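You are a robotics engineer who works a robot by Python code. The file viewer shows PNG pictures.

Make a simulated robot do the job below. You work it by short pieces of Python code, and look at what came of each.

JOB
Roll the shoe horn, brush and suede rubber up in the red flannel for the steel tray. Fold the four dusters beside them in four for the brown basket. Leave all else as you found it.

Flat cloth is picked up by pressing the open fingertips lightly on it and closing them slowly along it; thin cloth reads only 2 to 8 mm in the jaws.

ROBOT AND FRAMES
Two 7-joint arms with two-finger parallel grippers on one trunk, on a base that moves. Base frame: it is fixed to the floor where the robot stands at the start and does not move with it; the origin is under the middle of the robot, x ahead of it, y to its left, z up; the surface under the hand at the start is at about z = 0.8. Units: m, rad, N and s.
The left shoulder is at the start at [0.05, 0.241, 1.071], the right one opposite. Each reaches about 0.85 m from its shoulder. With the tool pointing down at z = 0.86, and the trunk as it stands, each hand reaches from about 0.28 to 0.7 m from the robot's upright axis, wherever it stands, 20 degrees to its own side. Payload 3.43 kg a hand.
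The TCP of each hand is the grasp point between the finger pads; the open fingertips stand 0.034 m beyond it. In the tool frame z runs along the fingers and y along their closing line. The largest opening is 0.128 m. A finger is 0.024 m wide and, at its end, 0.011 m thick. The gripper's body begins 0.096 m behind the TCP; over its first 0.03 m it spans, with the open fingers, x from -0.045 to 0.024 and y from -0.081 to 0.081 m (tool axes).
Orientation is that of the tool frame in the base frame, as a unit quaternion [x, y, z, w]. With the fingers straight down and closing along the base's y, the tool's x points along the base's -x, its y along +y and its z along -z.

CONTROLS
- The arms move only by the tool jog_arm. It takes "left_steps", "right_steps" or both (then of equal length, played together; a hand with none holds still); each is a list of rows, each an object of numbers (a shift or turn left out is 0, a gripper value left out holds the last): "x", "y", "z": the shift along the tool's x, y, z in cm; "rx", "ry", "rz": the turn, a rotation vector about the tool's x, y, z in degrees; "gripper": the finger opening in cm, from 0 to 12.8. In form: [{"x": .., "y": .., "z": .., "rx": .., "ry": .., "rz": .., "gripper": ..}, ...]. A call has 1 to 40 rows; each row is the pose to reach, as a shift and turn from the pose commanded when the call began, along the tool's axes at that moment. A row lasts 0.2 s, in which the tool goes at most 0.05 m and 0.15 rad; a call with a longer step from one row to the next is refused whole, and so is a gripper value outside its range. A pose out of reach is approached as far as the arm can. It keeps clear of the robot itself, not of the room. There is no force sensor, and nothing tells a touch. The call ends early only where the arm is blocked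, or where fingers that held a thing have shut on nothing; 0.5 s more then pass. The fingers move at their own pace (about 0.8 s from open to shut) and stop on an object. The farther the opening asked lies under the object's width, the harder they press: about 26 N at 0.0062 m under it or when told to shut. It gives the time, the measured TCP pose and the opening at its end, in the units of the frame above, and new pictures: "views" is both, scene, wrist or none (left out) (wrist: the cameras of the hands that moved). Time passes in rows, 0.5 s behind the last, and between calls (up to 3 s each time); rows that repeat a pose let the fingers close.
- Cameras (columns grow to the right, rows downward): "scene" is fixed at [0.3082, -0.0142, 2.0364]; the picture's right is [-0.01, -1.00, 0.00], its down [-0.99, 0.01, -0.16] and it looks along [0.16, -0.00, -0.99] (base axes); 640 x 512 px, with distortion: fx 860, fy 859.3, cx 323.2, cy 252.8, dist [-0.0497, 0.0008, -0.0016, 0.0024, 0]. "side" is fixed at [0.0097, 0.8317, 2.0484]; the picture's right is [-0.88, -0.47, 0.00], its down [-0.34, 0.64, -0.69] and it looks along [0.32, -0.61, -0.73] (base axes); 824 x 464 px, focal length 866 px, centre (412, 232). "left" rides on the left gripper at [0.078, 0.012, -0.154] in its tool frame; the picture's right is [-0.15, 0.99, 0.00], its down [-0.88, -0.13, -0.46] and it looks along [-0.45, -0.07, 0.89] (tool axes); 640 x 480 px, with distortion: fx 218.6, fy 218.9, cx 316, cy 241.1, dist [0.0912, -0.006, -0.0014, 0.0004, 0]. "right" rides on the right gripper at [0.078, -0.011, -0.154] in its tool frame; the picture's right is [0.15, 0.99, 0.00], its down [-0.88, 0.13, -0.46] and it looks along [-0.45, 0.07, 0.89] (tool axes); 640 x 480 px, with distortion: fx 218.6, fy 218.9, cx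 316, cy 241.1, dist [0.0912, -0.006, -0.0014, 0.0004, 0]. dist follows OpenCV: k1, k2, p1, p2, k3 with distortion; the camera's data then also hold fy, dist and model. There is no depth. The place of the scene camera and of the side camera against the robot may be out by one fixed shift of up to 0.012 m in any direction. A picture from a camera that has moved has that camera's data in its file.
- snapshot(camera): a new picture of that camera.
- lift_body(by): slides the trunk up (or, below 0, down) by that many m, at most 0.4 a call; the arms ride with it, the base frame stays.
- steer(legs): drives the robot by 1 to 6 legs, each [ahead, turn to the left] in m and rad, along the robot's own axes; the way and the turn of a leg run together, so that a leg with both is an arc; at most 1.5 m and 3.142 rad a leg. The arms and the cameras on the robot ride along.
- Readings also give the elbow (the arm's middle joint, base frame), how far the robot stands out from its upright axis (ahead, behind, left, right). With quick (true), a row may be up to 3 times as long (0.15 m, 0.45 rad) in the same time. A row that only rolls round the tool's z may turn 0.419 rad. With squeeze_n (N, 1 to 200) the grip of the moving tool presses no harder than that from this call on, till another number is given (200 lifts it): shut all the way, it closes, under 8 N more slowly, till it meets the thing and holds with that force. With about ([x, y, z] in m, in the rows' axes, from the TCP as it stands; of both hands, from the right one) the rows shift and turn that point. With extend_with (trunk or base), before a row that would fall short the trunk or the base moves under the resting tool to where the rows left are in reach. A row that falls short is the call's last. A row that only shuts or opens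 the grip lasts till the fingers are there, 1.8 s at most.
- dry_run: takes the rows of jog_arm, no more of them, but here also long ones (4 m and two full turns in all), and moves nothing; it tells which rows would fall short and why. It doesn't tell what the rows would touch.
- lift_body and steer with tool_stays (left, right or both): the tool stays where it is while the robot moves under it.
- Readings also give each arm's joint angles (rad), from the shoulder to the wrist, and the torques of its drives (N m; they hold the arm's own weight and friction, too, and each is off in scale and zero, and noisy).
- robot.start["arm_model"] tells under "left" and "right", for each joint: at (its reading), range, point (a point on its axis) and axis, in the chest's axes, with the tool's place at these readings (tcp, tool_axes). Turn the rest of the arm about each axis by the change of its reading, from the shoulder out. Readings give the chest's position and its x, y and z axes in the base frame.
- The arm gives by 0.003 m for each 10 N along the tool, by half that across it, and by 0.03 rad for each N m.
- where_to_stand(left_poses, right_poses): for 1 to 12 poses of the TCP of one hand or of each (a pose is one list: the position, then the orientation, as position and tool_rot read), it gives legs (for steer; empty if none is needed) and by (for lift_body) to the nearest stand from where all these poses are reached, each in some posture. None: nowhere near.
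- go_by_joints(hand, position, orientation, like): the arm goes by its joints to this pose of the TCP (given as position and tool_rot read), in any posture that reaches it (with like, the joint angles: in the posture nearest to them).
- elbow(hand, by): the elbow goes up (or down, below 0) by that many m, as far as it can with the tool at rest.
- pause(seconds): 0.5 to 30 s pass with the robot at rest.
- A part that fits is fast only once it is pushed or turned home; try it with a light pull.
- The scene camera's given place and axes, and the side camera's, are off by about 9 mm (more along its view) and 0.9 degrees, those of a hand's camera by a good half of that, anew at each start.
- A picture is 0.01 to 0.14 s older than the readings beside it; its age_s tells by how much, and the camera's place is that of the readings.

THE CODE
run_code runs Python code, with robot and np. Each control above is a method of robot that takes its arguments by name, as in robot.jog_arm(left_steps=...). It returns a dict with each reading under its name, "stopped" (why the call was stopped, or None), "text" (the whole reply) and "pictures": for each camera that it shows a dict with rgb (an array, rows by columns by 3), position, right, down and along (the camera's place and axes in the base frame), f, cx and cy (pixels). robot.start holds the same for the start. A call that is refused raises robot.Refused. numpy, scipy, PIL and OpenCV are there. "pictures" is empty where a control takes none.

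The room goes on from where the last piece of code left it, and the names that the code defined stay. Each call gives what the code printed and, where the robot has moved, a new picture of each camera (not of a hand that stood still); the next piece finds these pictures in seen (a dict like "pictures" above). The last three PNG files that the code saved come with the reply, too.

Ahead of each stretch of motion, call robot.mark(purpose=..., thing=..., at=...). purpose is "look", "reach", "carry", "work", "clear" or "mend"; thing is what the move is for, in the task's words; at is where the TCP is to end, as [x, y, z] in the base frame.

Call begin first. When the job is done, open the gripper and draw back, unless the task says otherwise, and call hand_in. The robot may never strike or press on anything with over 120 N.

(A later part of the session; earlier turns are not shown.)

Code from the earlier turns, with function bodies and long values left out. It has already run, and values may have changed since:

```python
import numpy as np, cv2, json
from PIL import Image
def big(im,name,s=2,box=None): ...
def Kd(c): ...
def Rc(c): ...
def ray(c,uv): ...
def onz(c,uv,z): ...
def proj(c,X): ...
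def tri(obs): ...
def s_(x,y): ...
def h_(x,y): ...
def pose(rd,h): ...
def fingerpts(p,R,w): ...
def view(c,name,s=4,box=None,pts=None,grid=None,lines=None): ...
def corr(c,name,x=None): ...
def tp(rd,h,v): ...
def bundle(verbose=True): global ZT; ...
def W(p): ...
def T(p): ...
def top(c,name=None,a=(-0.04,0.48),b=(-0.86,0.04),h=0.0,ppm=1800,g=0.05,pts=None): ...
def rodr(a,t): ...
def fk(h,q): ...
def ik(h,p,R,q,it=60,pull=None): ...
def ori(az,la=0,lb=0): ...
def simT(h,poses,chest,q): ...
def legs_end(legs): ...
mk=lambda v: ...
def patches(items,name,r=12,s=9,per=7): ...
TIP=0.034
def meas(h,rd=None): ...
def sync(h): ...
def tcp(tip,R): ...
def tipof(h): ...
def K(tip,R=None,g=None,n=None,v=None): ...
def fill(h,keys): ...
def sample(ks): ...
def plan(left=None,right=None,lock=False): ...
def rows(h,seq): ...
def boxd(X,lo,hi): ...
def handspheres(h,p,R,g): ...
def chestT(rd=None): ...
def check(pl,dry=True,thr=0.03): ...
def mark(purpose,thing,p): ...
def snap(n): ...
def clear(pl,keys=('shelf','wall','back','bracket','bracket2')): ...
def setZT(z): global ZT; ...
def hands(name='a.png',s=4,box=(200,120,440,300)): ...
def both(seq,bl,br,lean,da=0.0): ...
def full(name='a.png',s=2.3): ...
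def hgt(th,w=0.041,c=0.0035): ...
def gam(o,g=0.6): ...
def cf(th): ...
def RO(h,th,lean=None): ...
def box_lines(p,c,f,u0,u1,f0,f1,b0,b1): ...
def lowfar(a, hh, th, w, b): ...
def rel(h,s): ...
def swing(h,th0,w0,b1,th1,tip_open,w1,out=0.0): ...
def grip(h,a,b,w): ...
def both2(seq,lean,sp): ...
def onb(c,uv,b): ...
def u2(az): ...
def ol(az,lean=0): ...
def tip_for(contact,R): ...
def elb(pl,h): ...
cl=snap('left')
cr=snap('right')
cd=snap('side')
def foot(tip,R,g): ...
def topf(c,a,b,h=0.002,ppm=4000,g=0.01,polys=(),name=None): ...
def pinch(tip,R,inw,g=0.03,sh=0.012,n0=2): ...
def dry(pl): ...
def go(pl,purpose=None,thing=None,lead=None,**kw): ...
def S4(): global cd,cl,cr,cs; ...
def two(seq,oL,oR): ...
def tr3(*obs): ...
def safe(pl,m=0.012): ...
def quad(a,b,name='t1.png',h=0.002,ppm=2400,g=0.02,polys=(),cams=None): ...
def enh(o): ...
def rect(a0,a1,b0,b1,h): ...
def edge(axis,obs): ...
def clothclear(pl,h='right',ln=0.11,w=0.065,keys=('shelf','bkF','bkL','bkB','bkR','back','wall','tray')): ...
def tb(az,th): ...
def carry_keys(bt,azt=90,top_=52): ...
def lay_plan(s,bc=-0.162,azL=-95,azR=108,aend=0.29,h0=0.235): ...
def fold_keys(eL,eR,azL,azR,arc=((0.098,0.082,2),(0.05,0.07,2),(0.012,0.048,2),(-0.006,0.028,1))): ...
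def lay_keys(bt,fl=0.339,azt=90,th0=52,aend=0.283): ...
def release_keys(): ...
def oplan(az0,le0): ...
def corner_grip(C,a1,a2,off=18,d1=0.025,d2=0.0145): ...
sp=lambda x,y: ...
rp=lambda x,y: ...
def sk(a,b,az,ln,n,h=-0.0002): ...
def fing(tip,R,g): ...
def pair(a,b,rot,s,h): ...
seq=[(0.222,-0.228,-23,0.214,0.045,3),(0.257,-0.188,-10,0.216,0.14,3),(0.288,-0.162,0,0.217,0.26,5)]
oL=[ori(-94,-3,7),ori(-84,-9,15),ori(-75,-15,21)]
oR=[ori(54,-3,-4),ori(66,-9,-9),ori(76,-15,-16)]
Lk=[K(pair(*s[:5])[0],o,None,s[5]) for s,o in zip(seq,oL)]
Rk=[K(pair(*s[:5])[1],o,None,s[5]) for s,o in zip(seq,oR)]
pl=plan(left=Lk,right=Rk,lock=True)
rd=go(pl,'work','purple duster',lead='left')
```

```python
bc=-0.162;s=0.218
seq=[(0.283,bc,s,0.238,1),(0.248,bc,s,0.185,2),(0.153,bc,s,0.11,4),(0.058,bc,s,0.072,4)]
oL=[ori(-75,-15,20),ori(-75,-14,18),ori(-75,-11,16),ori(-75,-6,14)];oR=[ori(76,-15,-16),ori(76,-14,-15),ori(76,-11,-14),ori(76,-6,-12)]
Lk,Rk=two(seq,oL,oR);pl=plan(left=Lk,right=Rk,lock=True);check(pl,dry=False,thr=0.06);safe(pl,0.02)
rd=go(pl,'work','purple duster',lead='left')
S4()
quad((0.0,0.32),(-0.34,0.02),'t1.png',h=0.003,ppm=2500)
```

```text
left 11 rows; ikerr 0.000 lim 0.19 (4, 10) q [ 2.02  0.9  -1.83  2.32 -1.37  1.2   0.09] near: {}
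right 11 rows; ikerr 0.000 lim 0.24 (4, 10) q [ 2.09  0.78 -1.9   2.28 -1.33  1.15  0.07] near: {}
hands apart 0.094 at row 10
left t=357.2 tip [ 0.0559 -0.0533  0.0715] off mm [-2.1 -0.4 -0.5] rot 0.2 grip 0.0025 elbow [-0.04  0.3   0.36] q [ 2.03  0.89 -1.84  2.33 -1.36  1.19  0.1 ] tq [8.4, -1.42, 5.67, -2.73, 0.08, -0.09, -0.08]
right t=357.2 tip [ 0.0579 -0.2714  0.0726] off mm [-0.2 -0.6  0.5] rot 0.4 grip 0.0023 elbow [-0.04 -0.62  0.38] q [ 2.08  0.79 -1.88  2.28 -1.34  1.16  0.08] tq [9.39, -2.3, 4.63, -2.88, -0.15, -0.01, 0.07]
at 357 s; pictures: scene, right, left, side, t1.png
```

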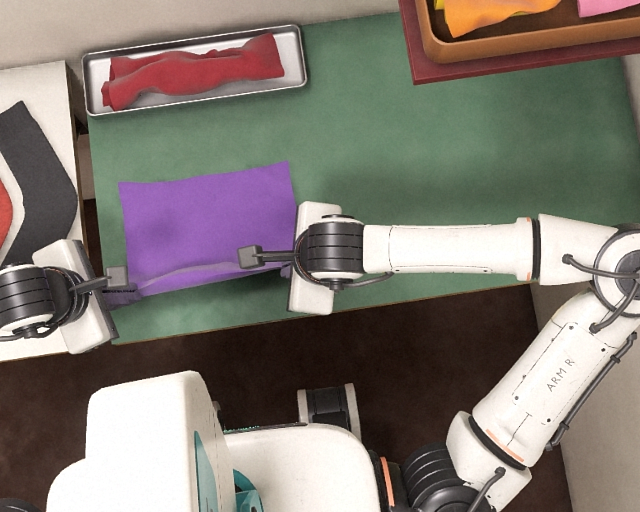

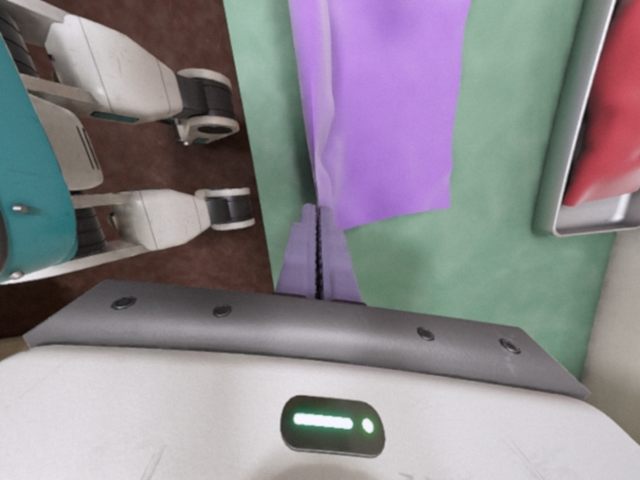

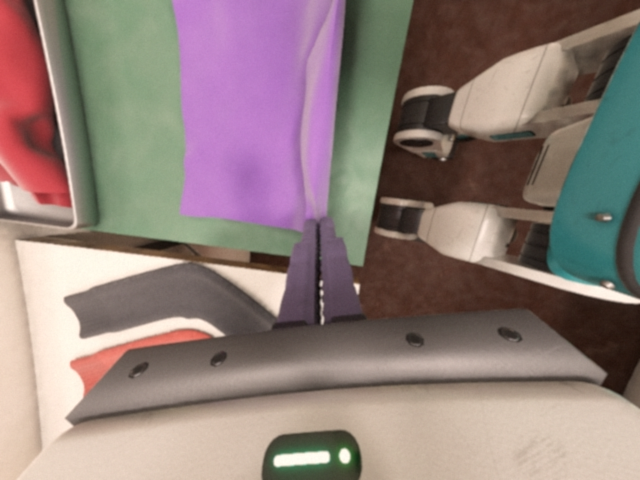

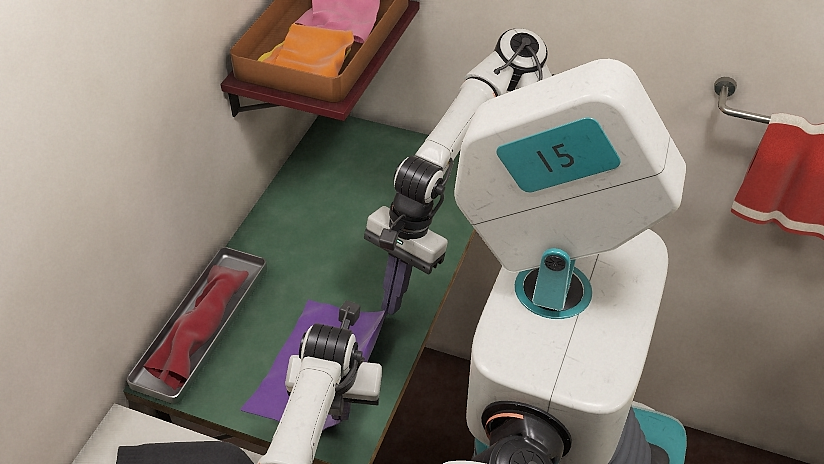

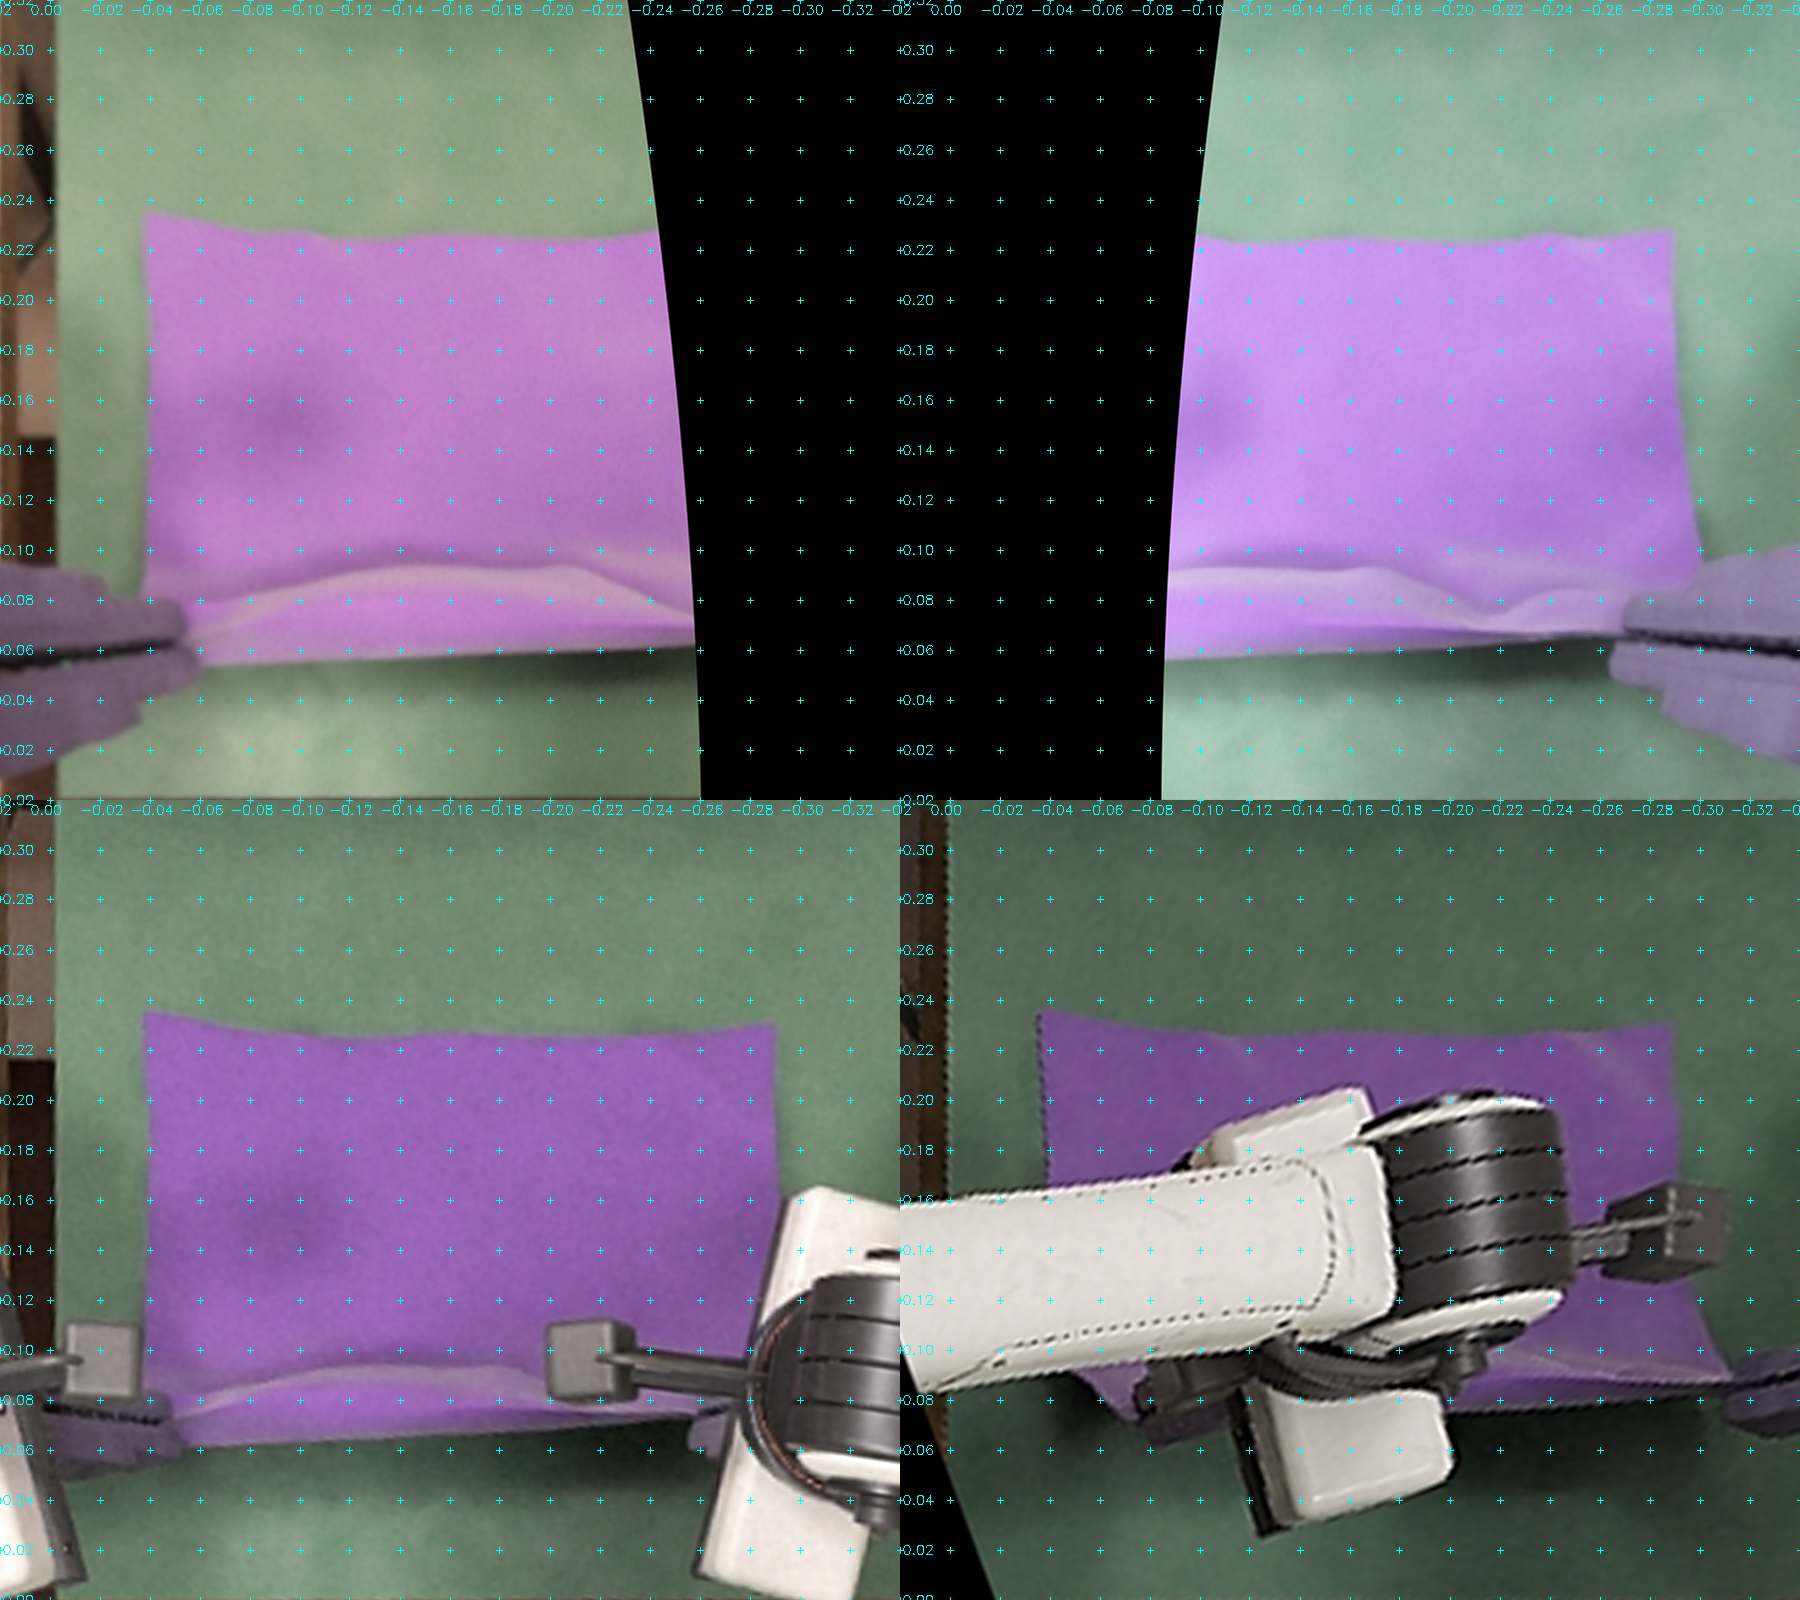

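```python
eL=np.array([0.1945,-0.0545,0]);eR=np.array([0.180,-0.2715,0])
arc=((-0.088,0.076,2),(-0.05,0.066,2),(-0.02,0.043,2),(-0.002,0.018,2))
la=[-5,-3,-1,0];lb=[12,9,6,4.5]
Lk=[K(eL+[d,0,h],ori(-75,la[i],lb[i]),None,n) for i,(d,h,n) in enumerate(arc)]
Rk=[K(eR+[d,0,h],ori(77,la[i],-lb[i]*0.9),None,n) for i,(d,h,n) in enumerate(arc)]
pl=plan(left=Lk,right=Rk,lock=True);check(pl,dry=False,thr=0.04);safe(pl,0.015)
rd=go(pl,'work','purple duster',lead='left')
S4()
quad((0.04,0.28),(-0.34,0.02),'t1.png',h=0.004,ppm=2600)
```

```text
left 8 rows; ikerr 0.000 lim 0.30 (4, 0) q [ 1.85  0.54 -1.91  1.66 -1.31  1.29 -0.25] near: {}
right 8 rows; ikerr 0.000 lim 0.31 (4, 0) q [ 1.88  0.49 -1.95  1.67 -1.28  1.26 -0.27] near: {}
hands apart 0.033 at row 7
left t=359.3 tip [ 0.19  -0.054  0.017] off mm [-2.5  0.5 -1. ] rot 0.3 grip 0.0025 elbow [0.03 0.22 0.34] q [ 1.84  0.55 -1.91  1.66 -1.31  1.3  -0.24] tq [13.92, 0.07, 6.51, -2.24, -0.02, -0.11, -0.01]
right t=359.3 tip [ 0.1782 -0.2712  0.0183] off mm [0.  0.3 0.3] rot 0.3 grip 0.0023 elbow [ 0.02 -0.54  0.36] q [ 1.88  0.49 -1.95  1.68 -1.28  1.26 -0.27] tq [13.42, -1.21, 5.31, -2.42, -0.23, -0.04, 0.15]
at 359 s; pictures: scene, right, left, side, t1.png
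```

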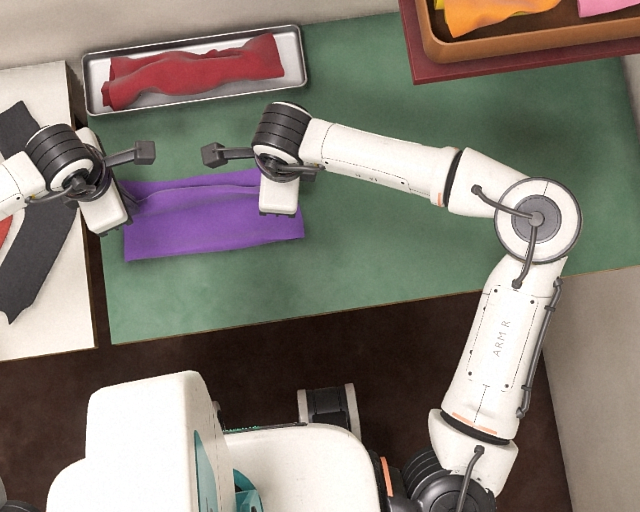

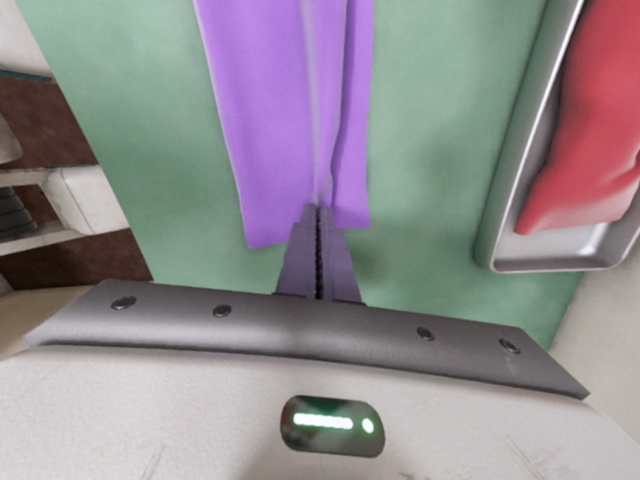

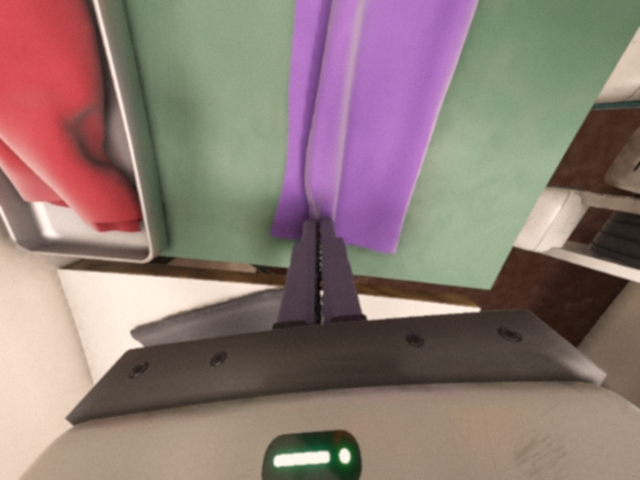

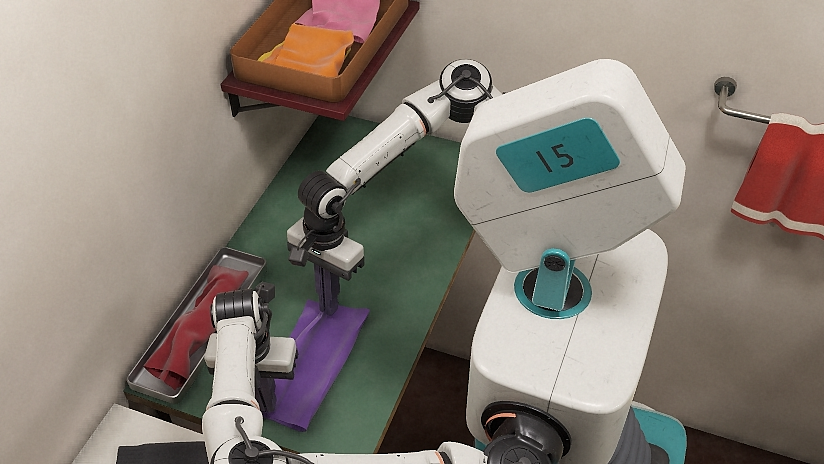

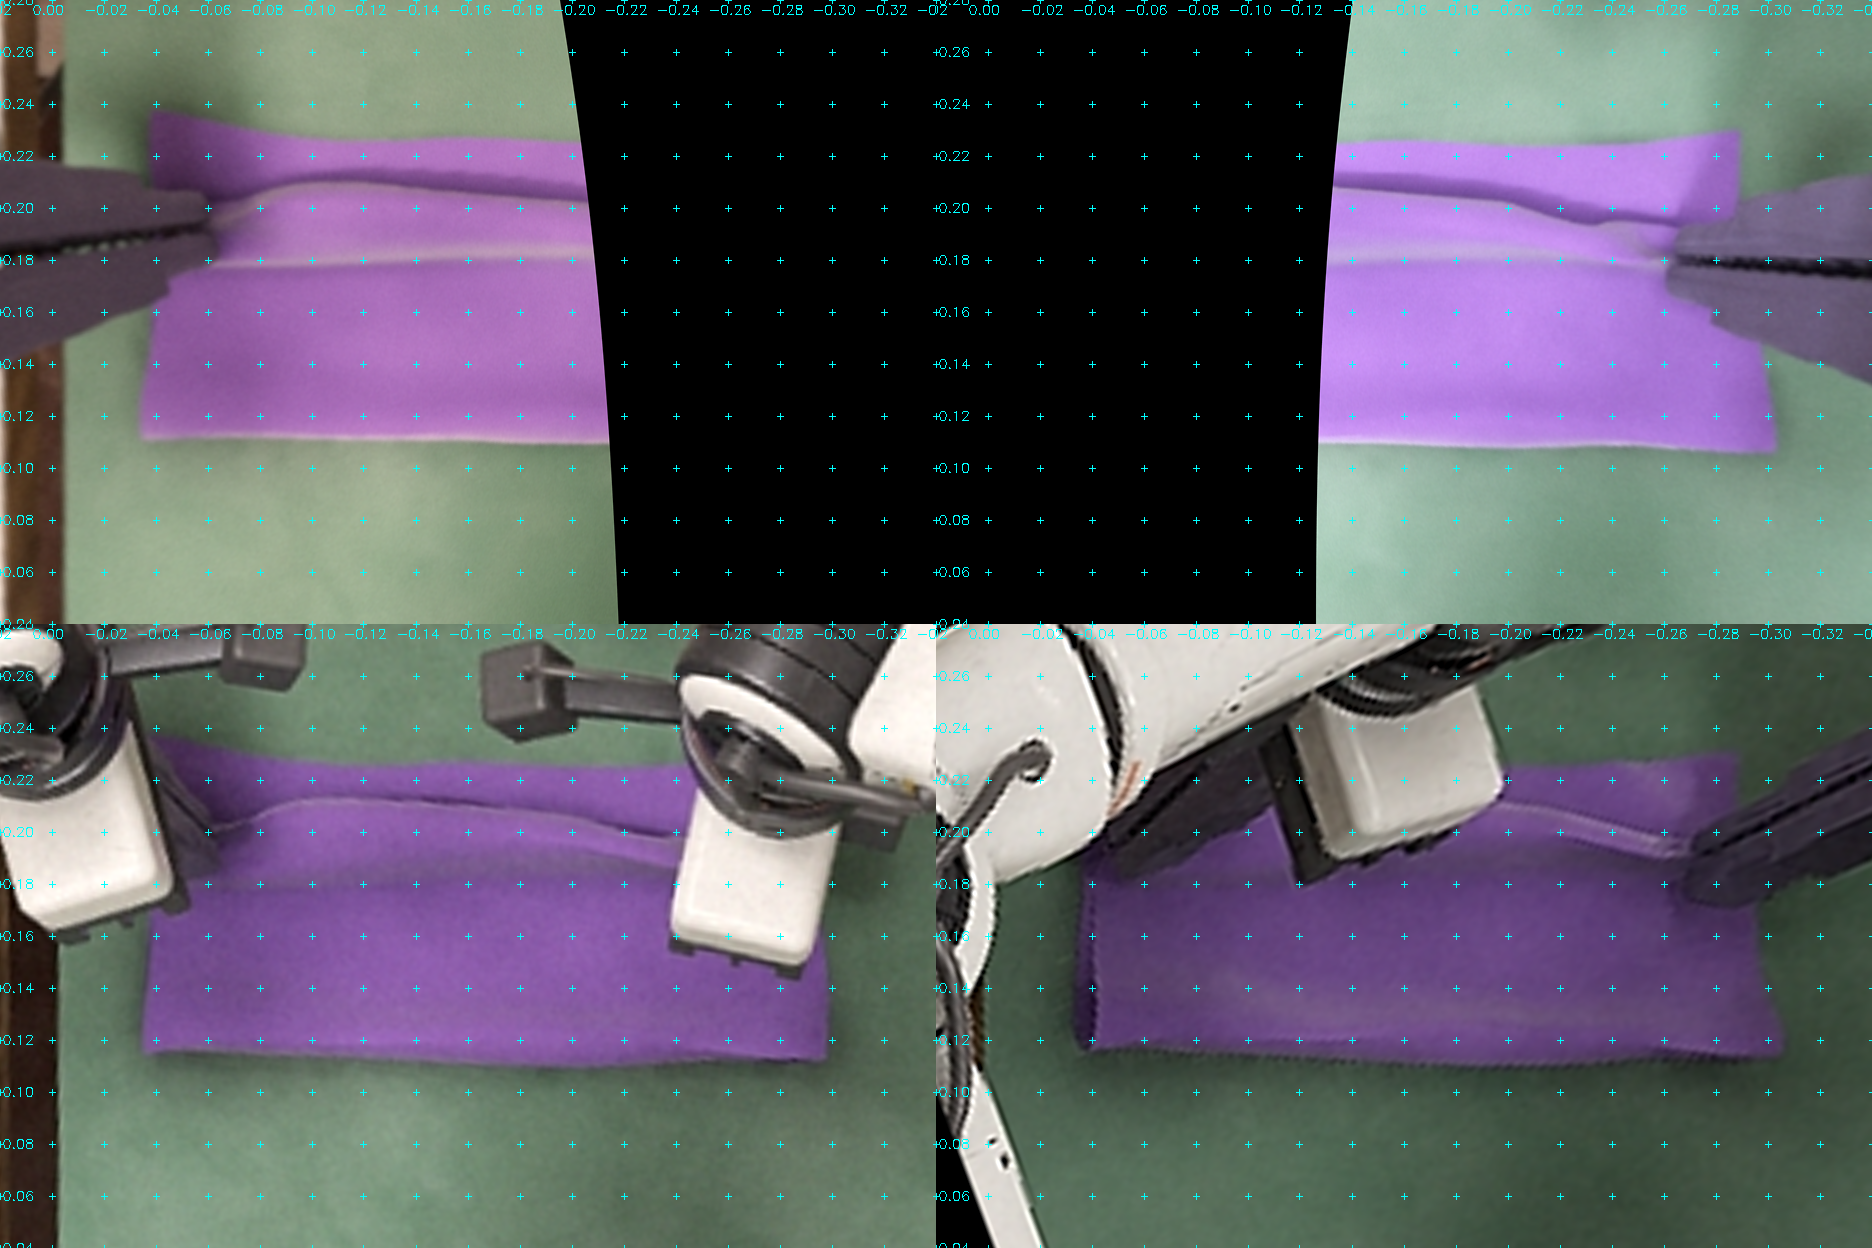

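```python
dL=np.array([0.1925,-0.056,0.004]);dR=np.array([0.179,-0.2705,0.004])
oL_=ori(-75,0,3.5);oR_=ori(77,0,-3.2)
Lk=[K(dL,oL_,0.0,n=2),K(dL+0.018*u2(8),oL_,0.034,n=5),K(dL+0.018*u2(8),oL_,0.034,n=1),K(dL+0.018*u2(8)+[0,0.002,0.03],ori(-75,0,5),0.034,n=2)]
Rk=[K(dR,oR_,0.0,n=2),K(dR+0.021*u2(-7),oR_,0.041,n=5),K(dR+0.021*u2(-7),oR_,0.041,n=1),K(dR+0.021*u2(-7)+[0,-0.002,0.03],ori(77,0,-4),0.041,n=2)]
pl=plan(left=Lk,right=Rk,lock=True);check(pl,dry=False,thr=0.04);safe(pl,0.015)
rd=go(pl,'clear','purple duster',lead='left',squeeze_n=40)
S4()
quad((0.04,0.28),(-0.34,0.02),'t1.png',h=0.004,ppm=2600)
```

```text
left 10 rows; ikerr 0.000 lim 0.64 (3, 1) q [ 1.85  0.53 -1.89  1.57 -1.28  1.33 -0.32] near: {}
right 10 rows; ikerr 0.000 lim 0.60 (3, 1) q [ 1.89  0.47 -1.93  1.57 -1.25  1.31 -0.35] near: {}
hands apart 0.024 at row 1
left t=361.8 tip [ 0.2081 -0.0502  0.033 ] off mm [-2.2  1.4 -1. ] rot 0.4 grip 0.0336 elbow [0.03 0.21 0.35] q [ 1.84  0.54 -1.88  1.58 -1.29  1.34 -0.3 ] tq [13.71, -0.33, 7.19, -1.93, 0.23, -0.18, -0.09]
right t=361.8 tip [ 0.1999 -0.2752  0.0346] off mm [ 0.1 -0.2  0.6] rot 0.2 grip 0.0409 elbow [ 0.03 -0.53  0.36] q [ 1.89  0.47 -1.93  1.57 -1.24  1.31 -0.35] tq [13.84, -2.17, 5.4, -2.77, -0.02, 0.11, 0.11]
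at 362 s; pictures: scene, right, left, side, t1.png
```

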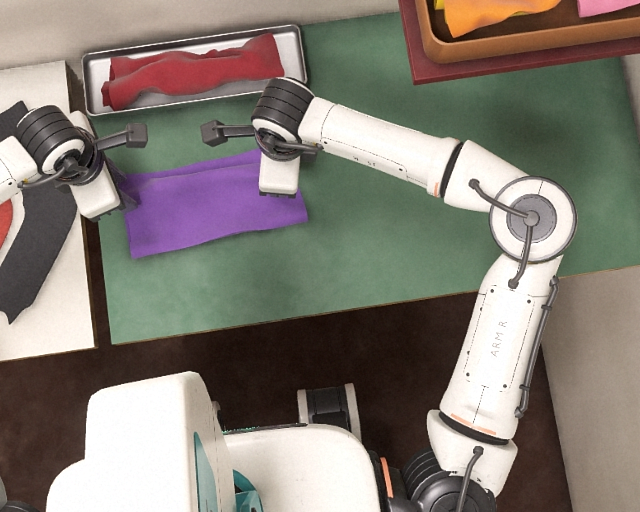

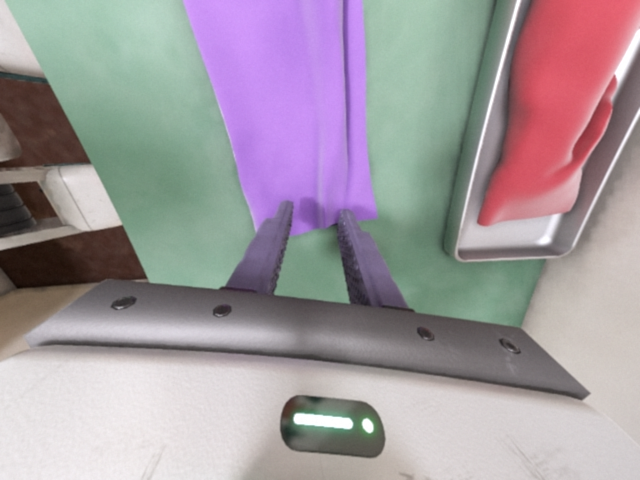

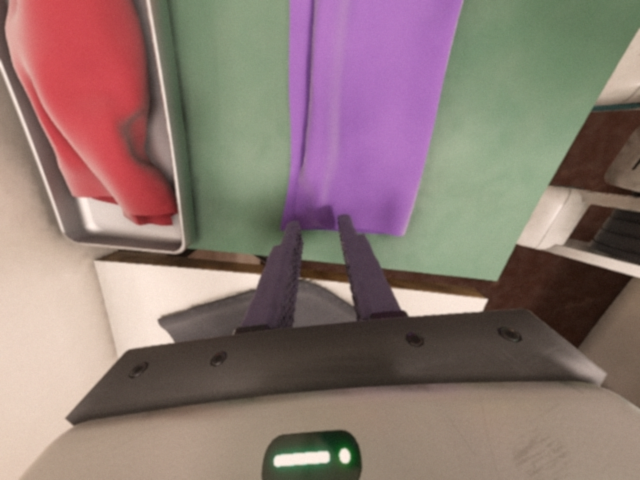

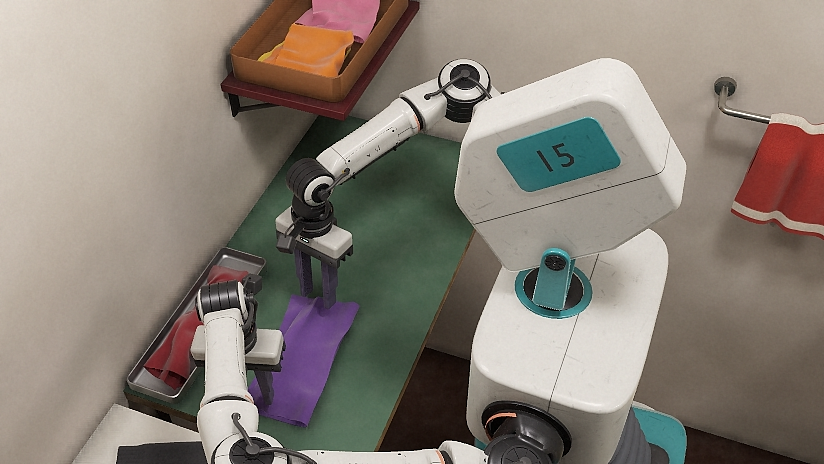

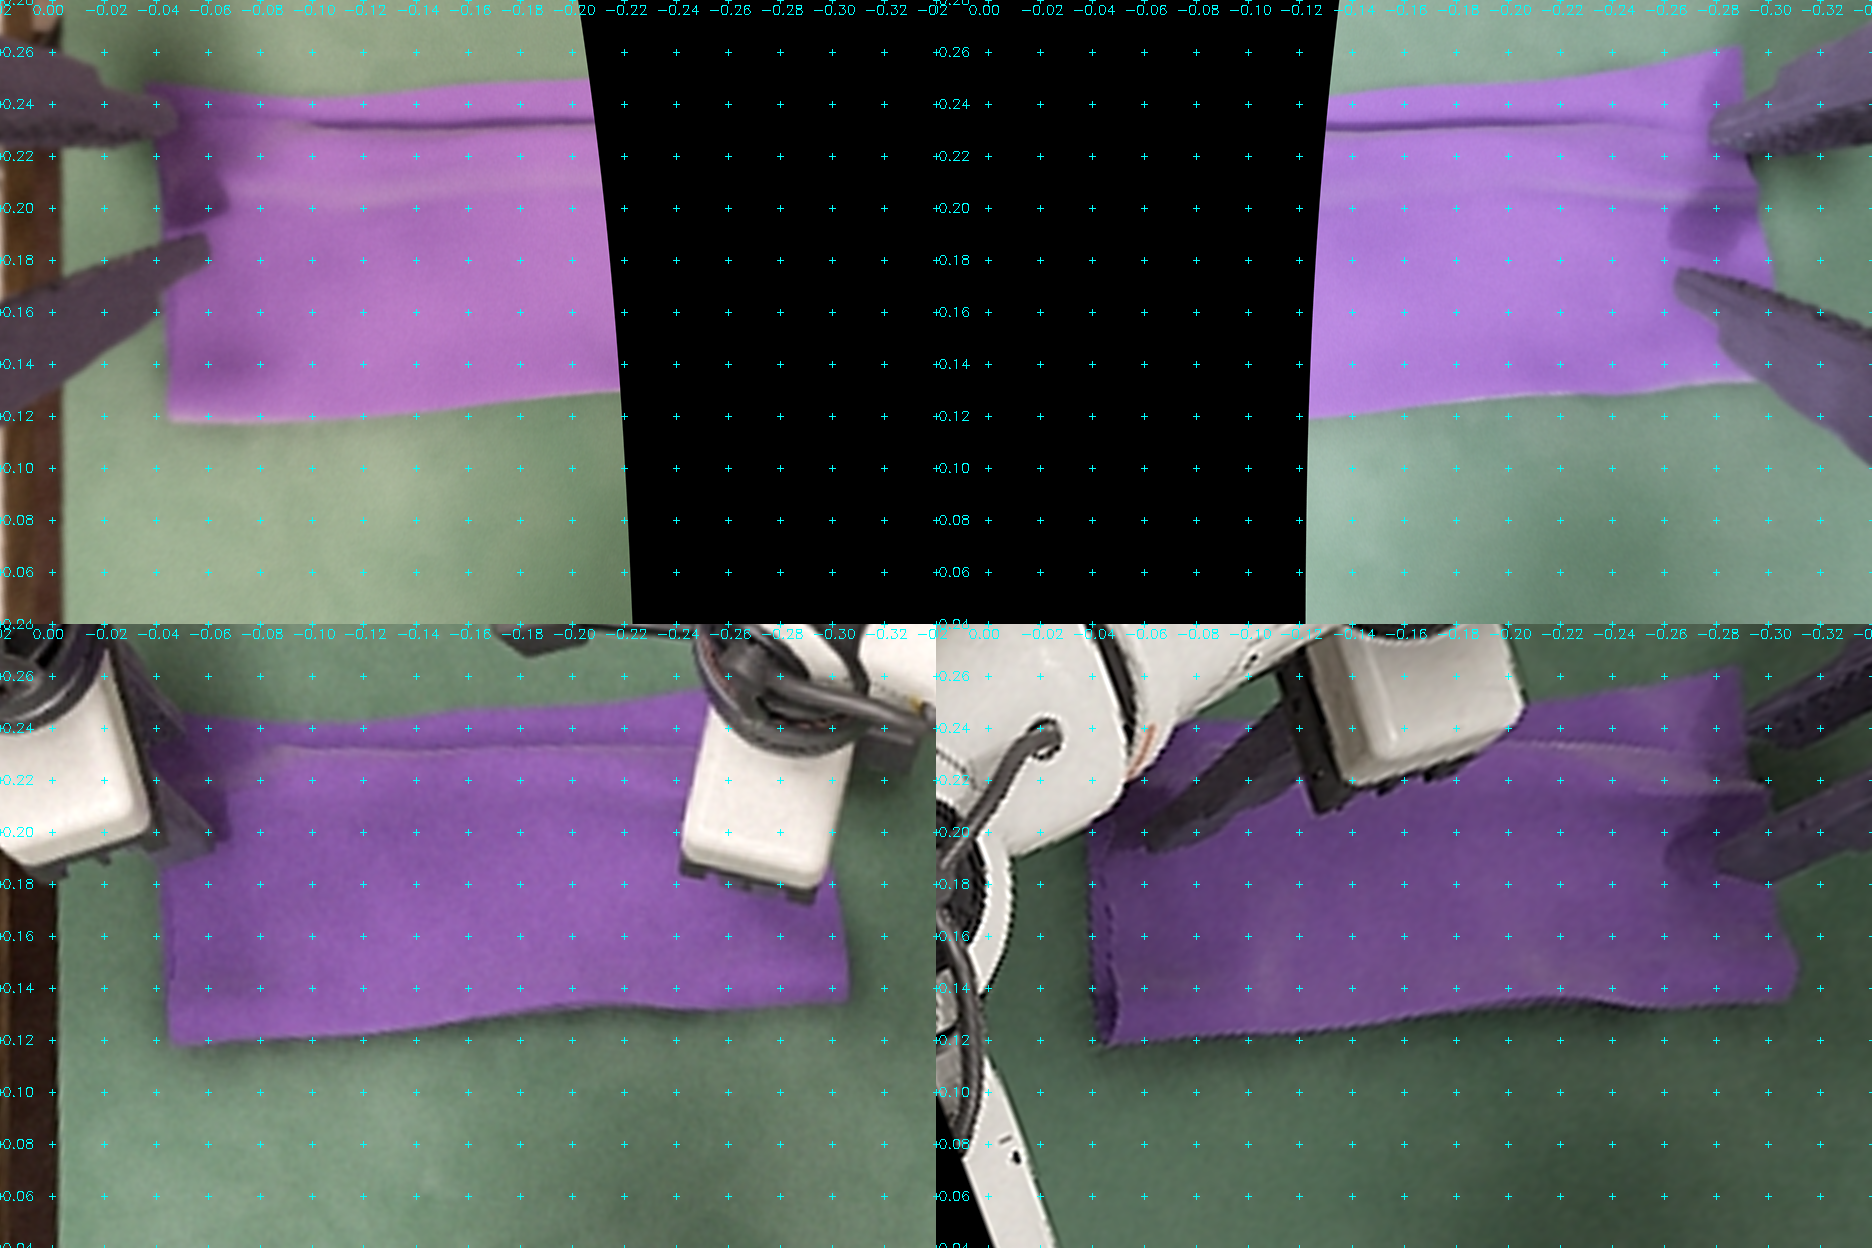

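```python
Image.fromarray(cv2.resize(cr['rgb'][140:280,230:410],None,fx=8,fy=8,interpolation=cv2.INTER_CUBIC)).save('t1.png')
Image.fromarray(cv2.resize(cd['rgb'][275:355,270:375],None,fx=13,fy=13,interpolation=cv2.INTER_CUBIC)).save('t2.png')
Image.fromarray(cv2.resize(cl['rgb'][140:280,250:430],None,fx=8,fy=8,interpolation=cv2.INTER_CUBIC)).save('t3.png')
```

```text
at 362 s; pictures: t1.png, t2.png, t3.png
```

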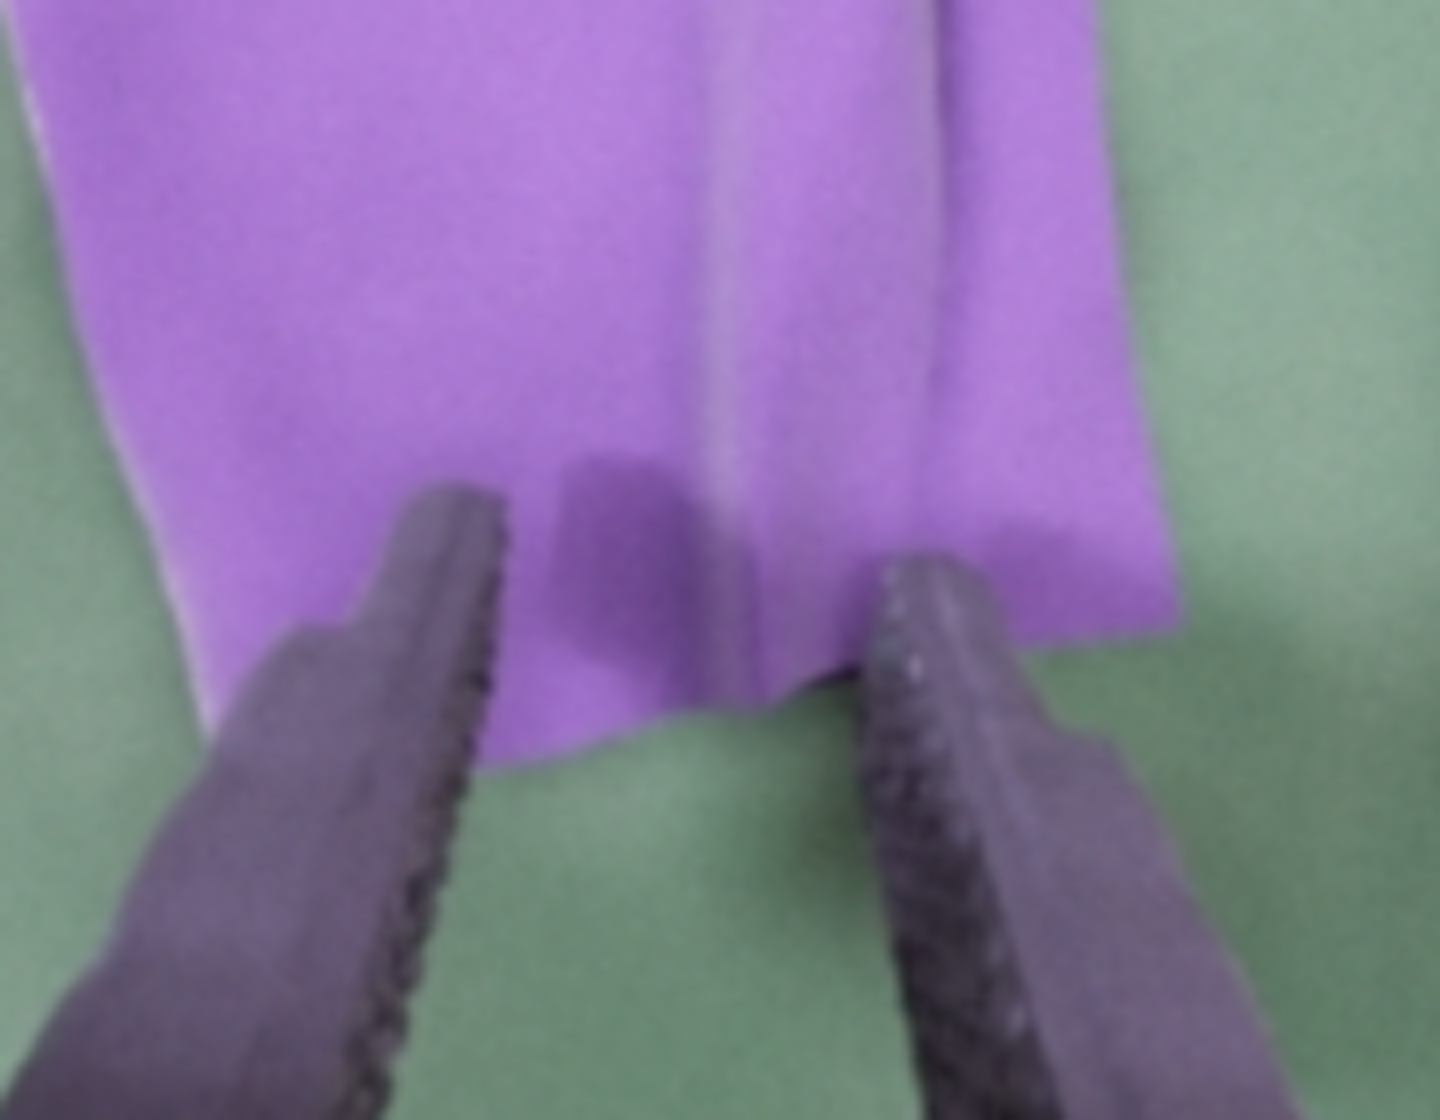

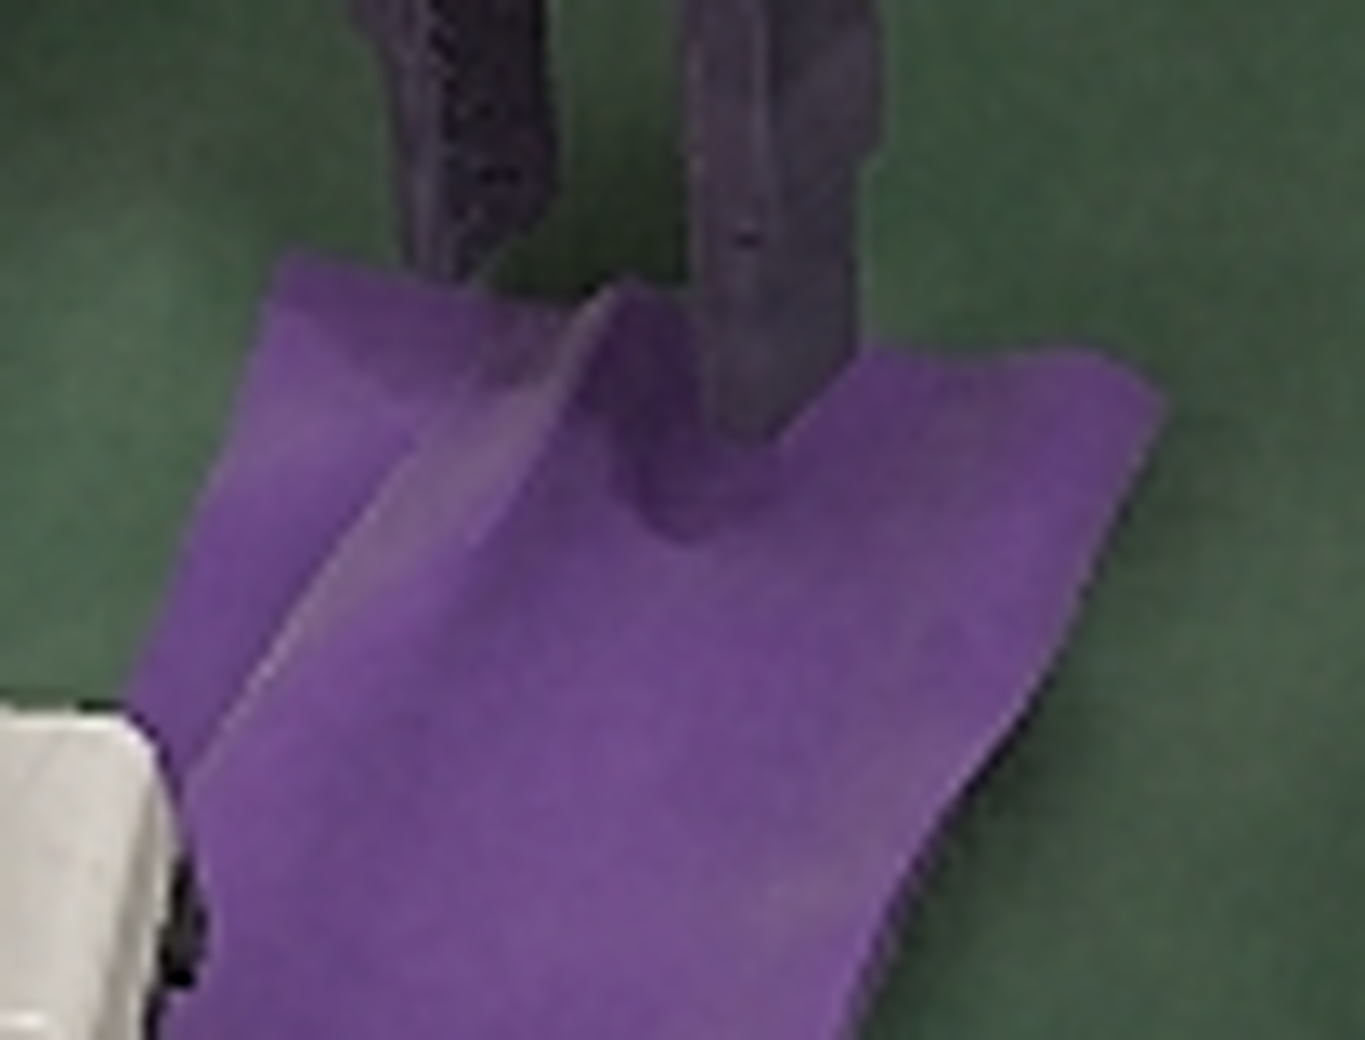

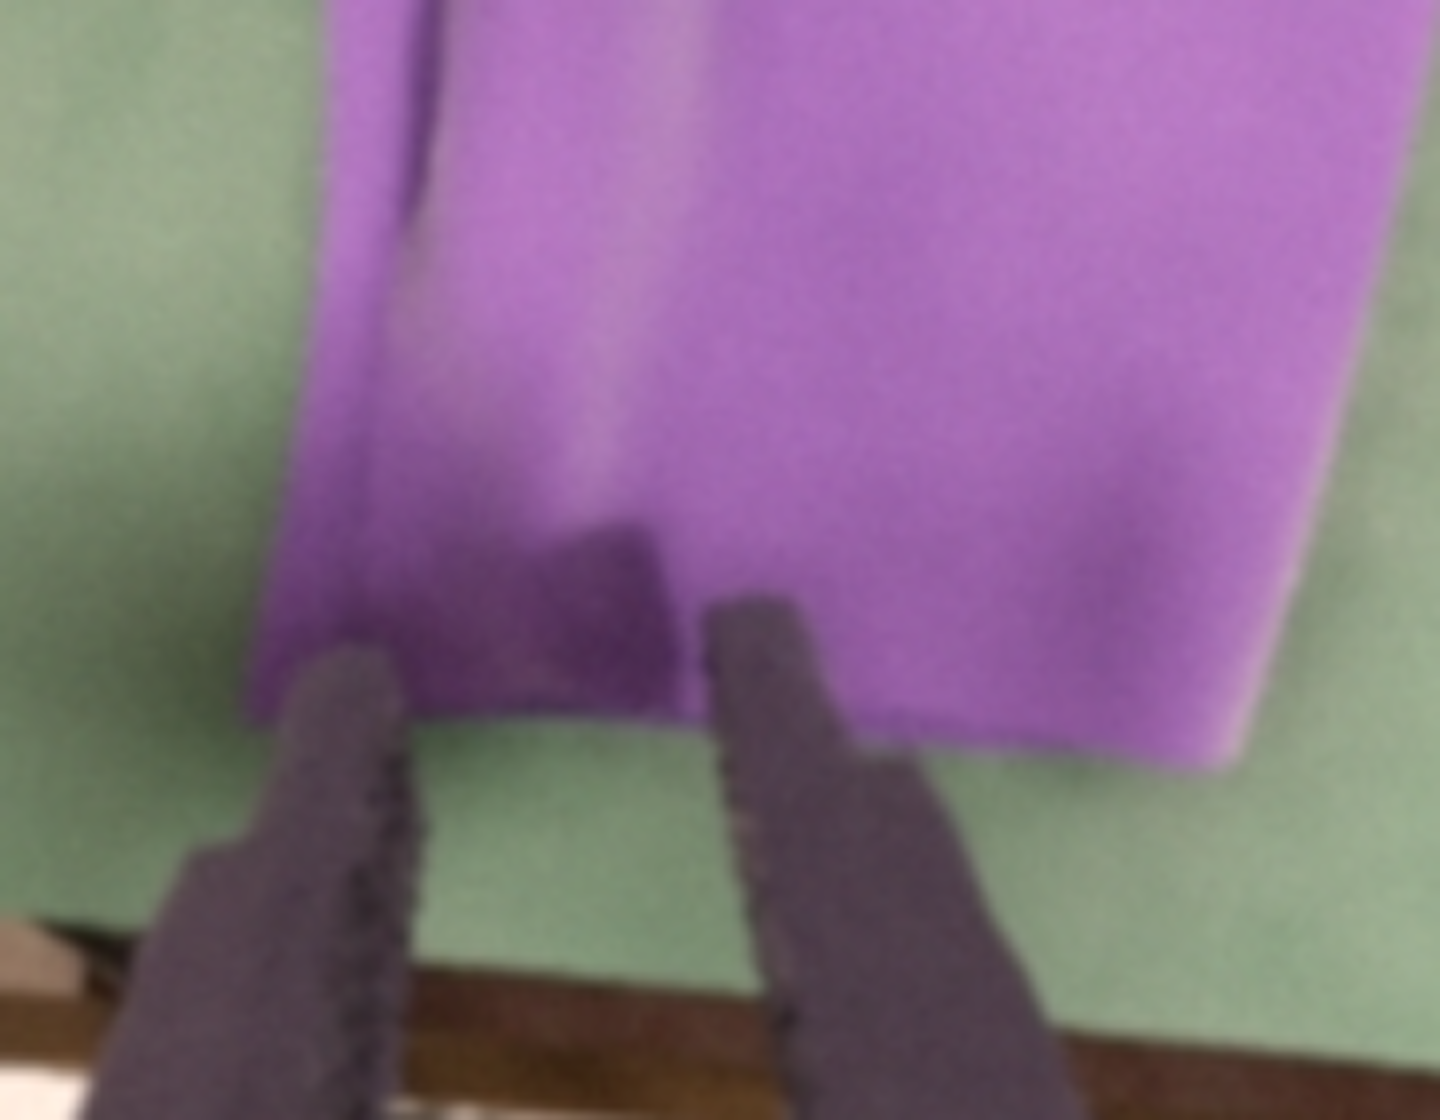

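```python
Rg=ori(84,0,-3)
g0=np.array([0.2075,-0.274,0.0075])
Rk=[K(g0+[0,0,0.008],Rg,0.047,n=2),K(g0,Rg,0.047,n=1),K(g0+[0.002,0,0],Rg,0.0,n=7),K(g0+[0.002,0,0],Rg,0.0,n=1)]
Lk=[K((0.20,-0.04,0.06),ori(-80,0,14),0.034,n=2),K((0.17,-0.015,0.08),ori(-88,0,24),0.034,n=3)]
pl=plan(left=Lk,right=Rk);check(pl,dry=False,thr=0.04);safe(pl,0.015)
rd=go(pl,'mend','purple duster',lead='right',squeeze_n=20)
S4()
quad((0.06,0.30),(-0.34,0.02),'t1.png',h=0.004,ppm=2600)
```

```text
left 11 rows; ikerr 0.000 lim 0.69 (6, 0) q [ 1.82  0.94 -1.74  1.81 -1.14  1.26 -0.71] near: {}
right 11 rows; ikerr 0.000 lim 0.62 (3, 2) q [ 1.83  0.43 -1.95  1.52 -1.28  1.28 -0.48] near: {}
hands apart 0.062 at row 0
left t=365.0 tip [ 0.1679 -0.0143  0.0796] off mm [-2.1  0.6 -0.4] rot 0.4 grip 0.0336 elbow [-0.04  0.31  0.32] q [ 1.84  0.94 -1.75  1.82 -1.13  1.25 -0.7 ] tq [11.45, -1.41, 6.8, -1.87, 0.35, -0.36, -0.08]
right t=365.0 tip [ 0.2092 -0.2744  0.0076] off mm [-0.1 -0.6  0. ] rot 0.5 grip 0.0023 elbow [ 0.03 -0.52  0.34] q [ 1.83  0.44 -1.94  1.52 -1.28  1.29 -0.48] tq [13.75, -1.42, 4.96, -2.38, -0.12, 0.03, 0.14]
at 365 s; pictures: scene, right, left, side, t1.png
```

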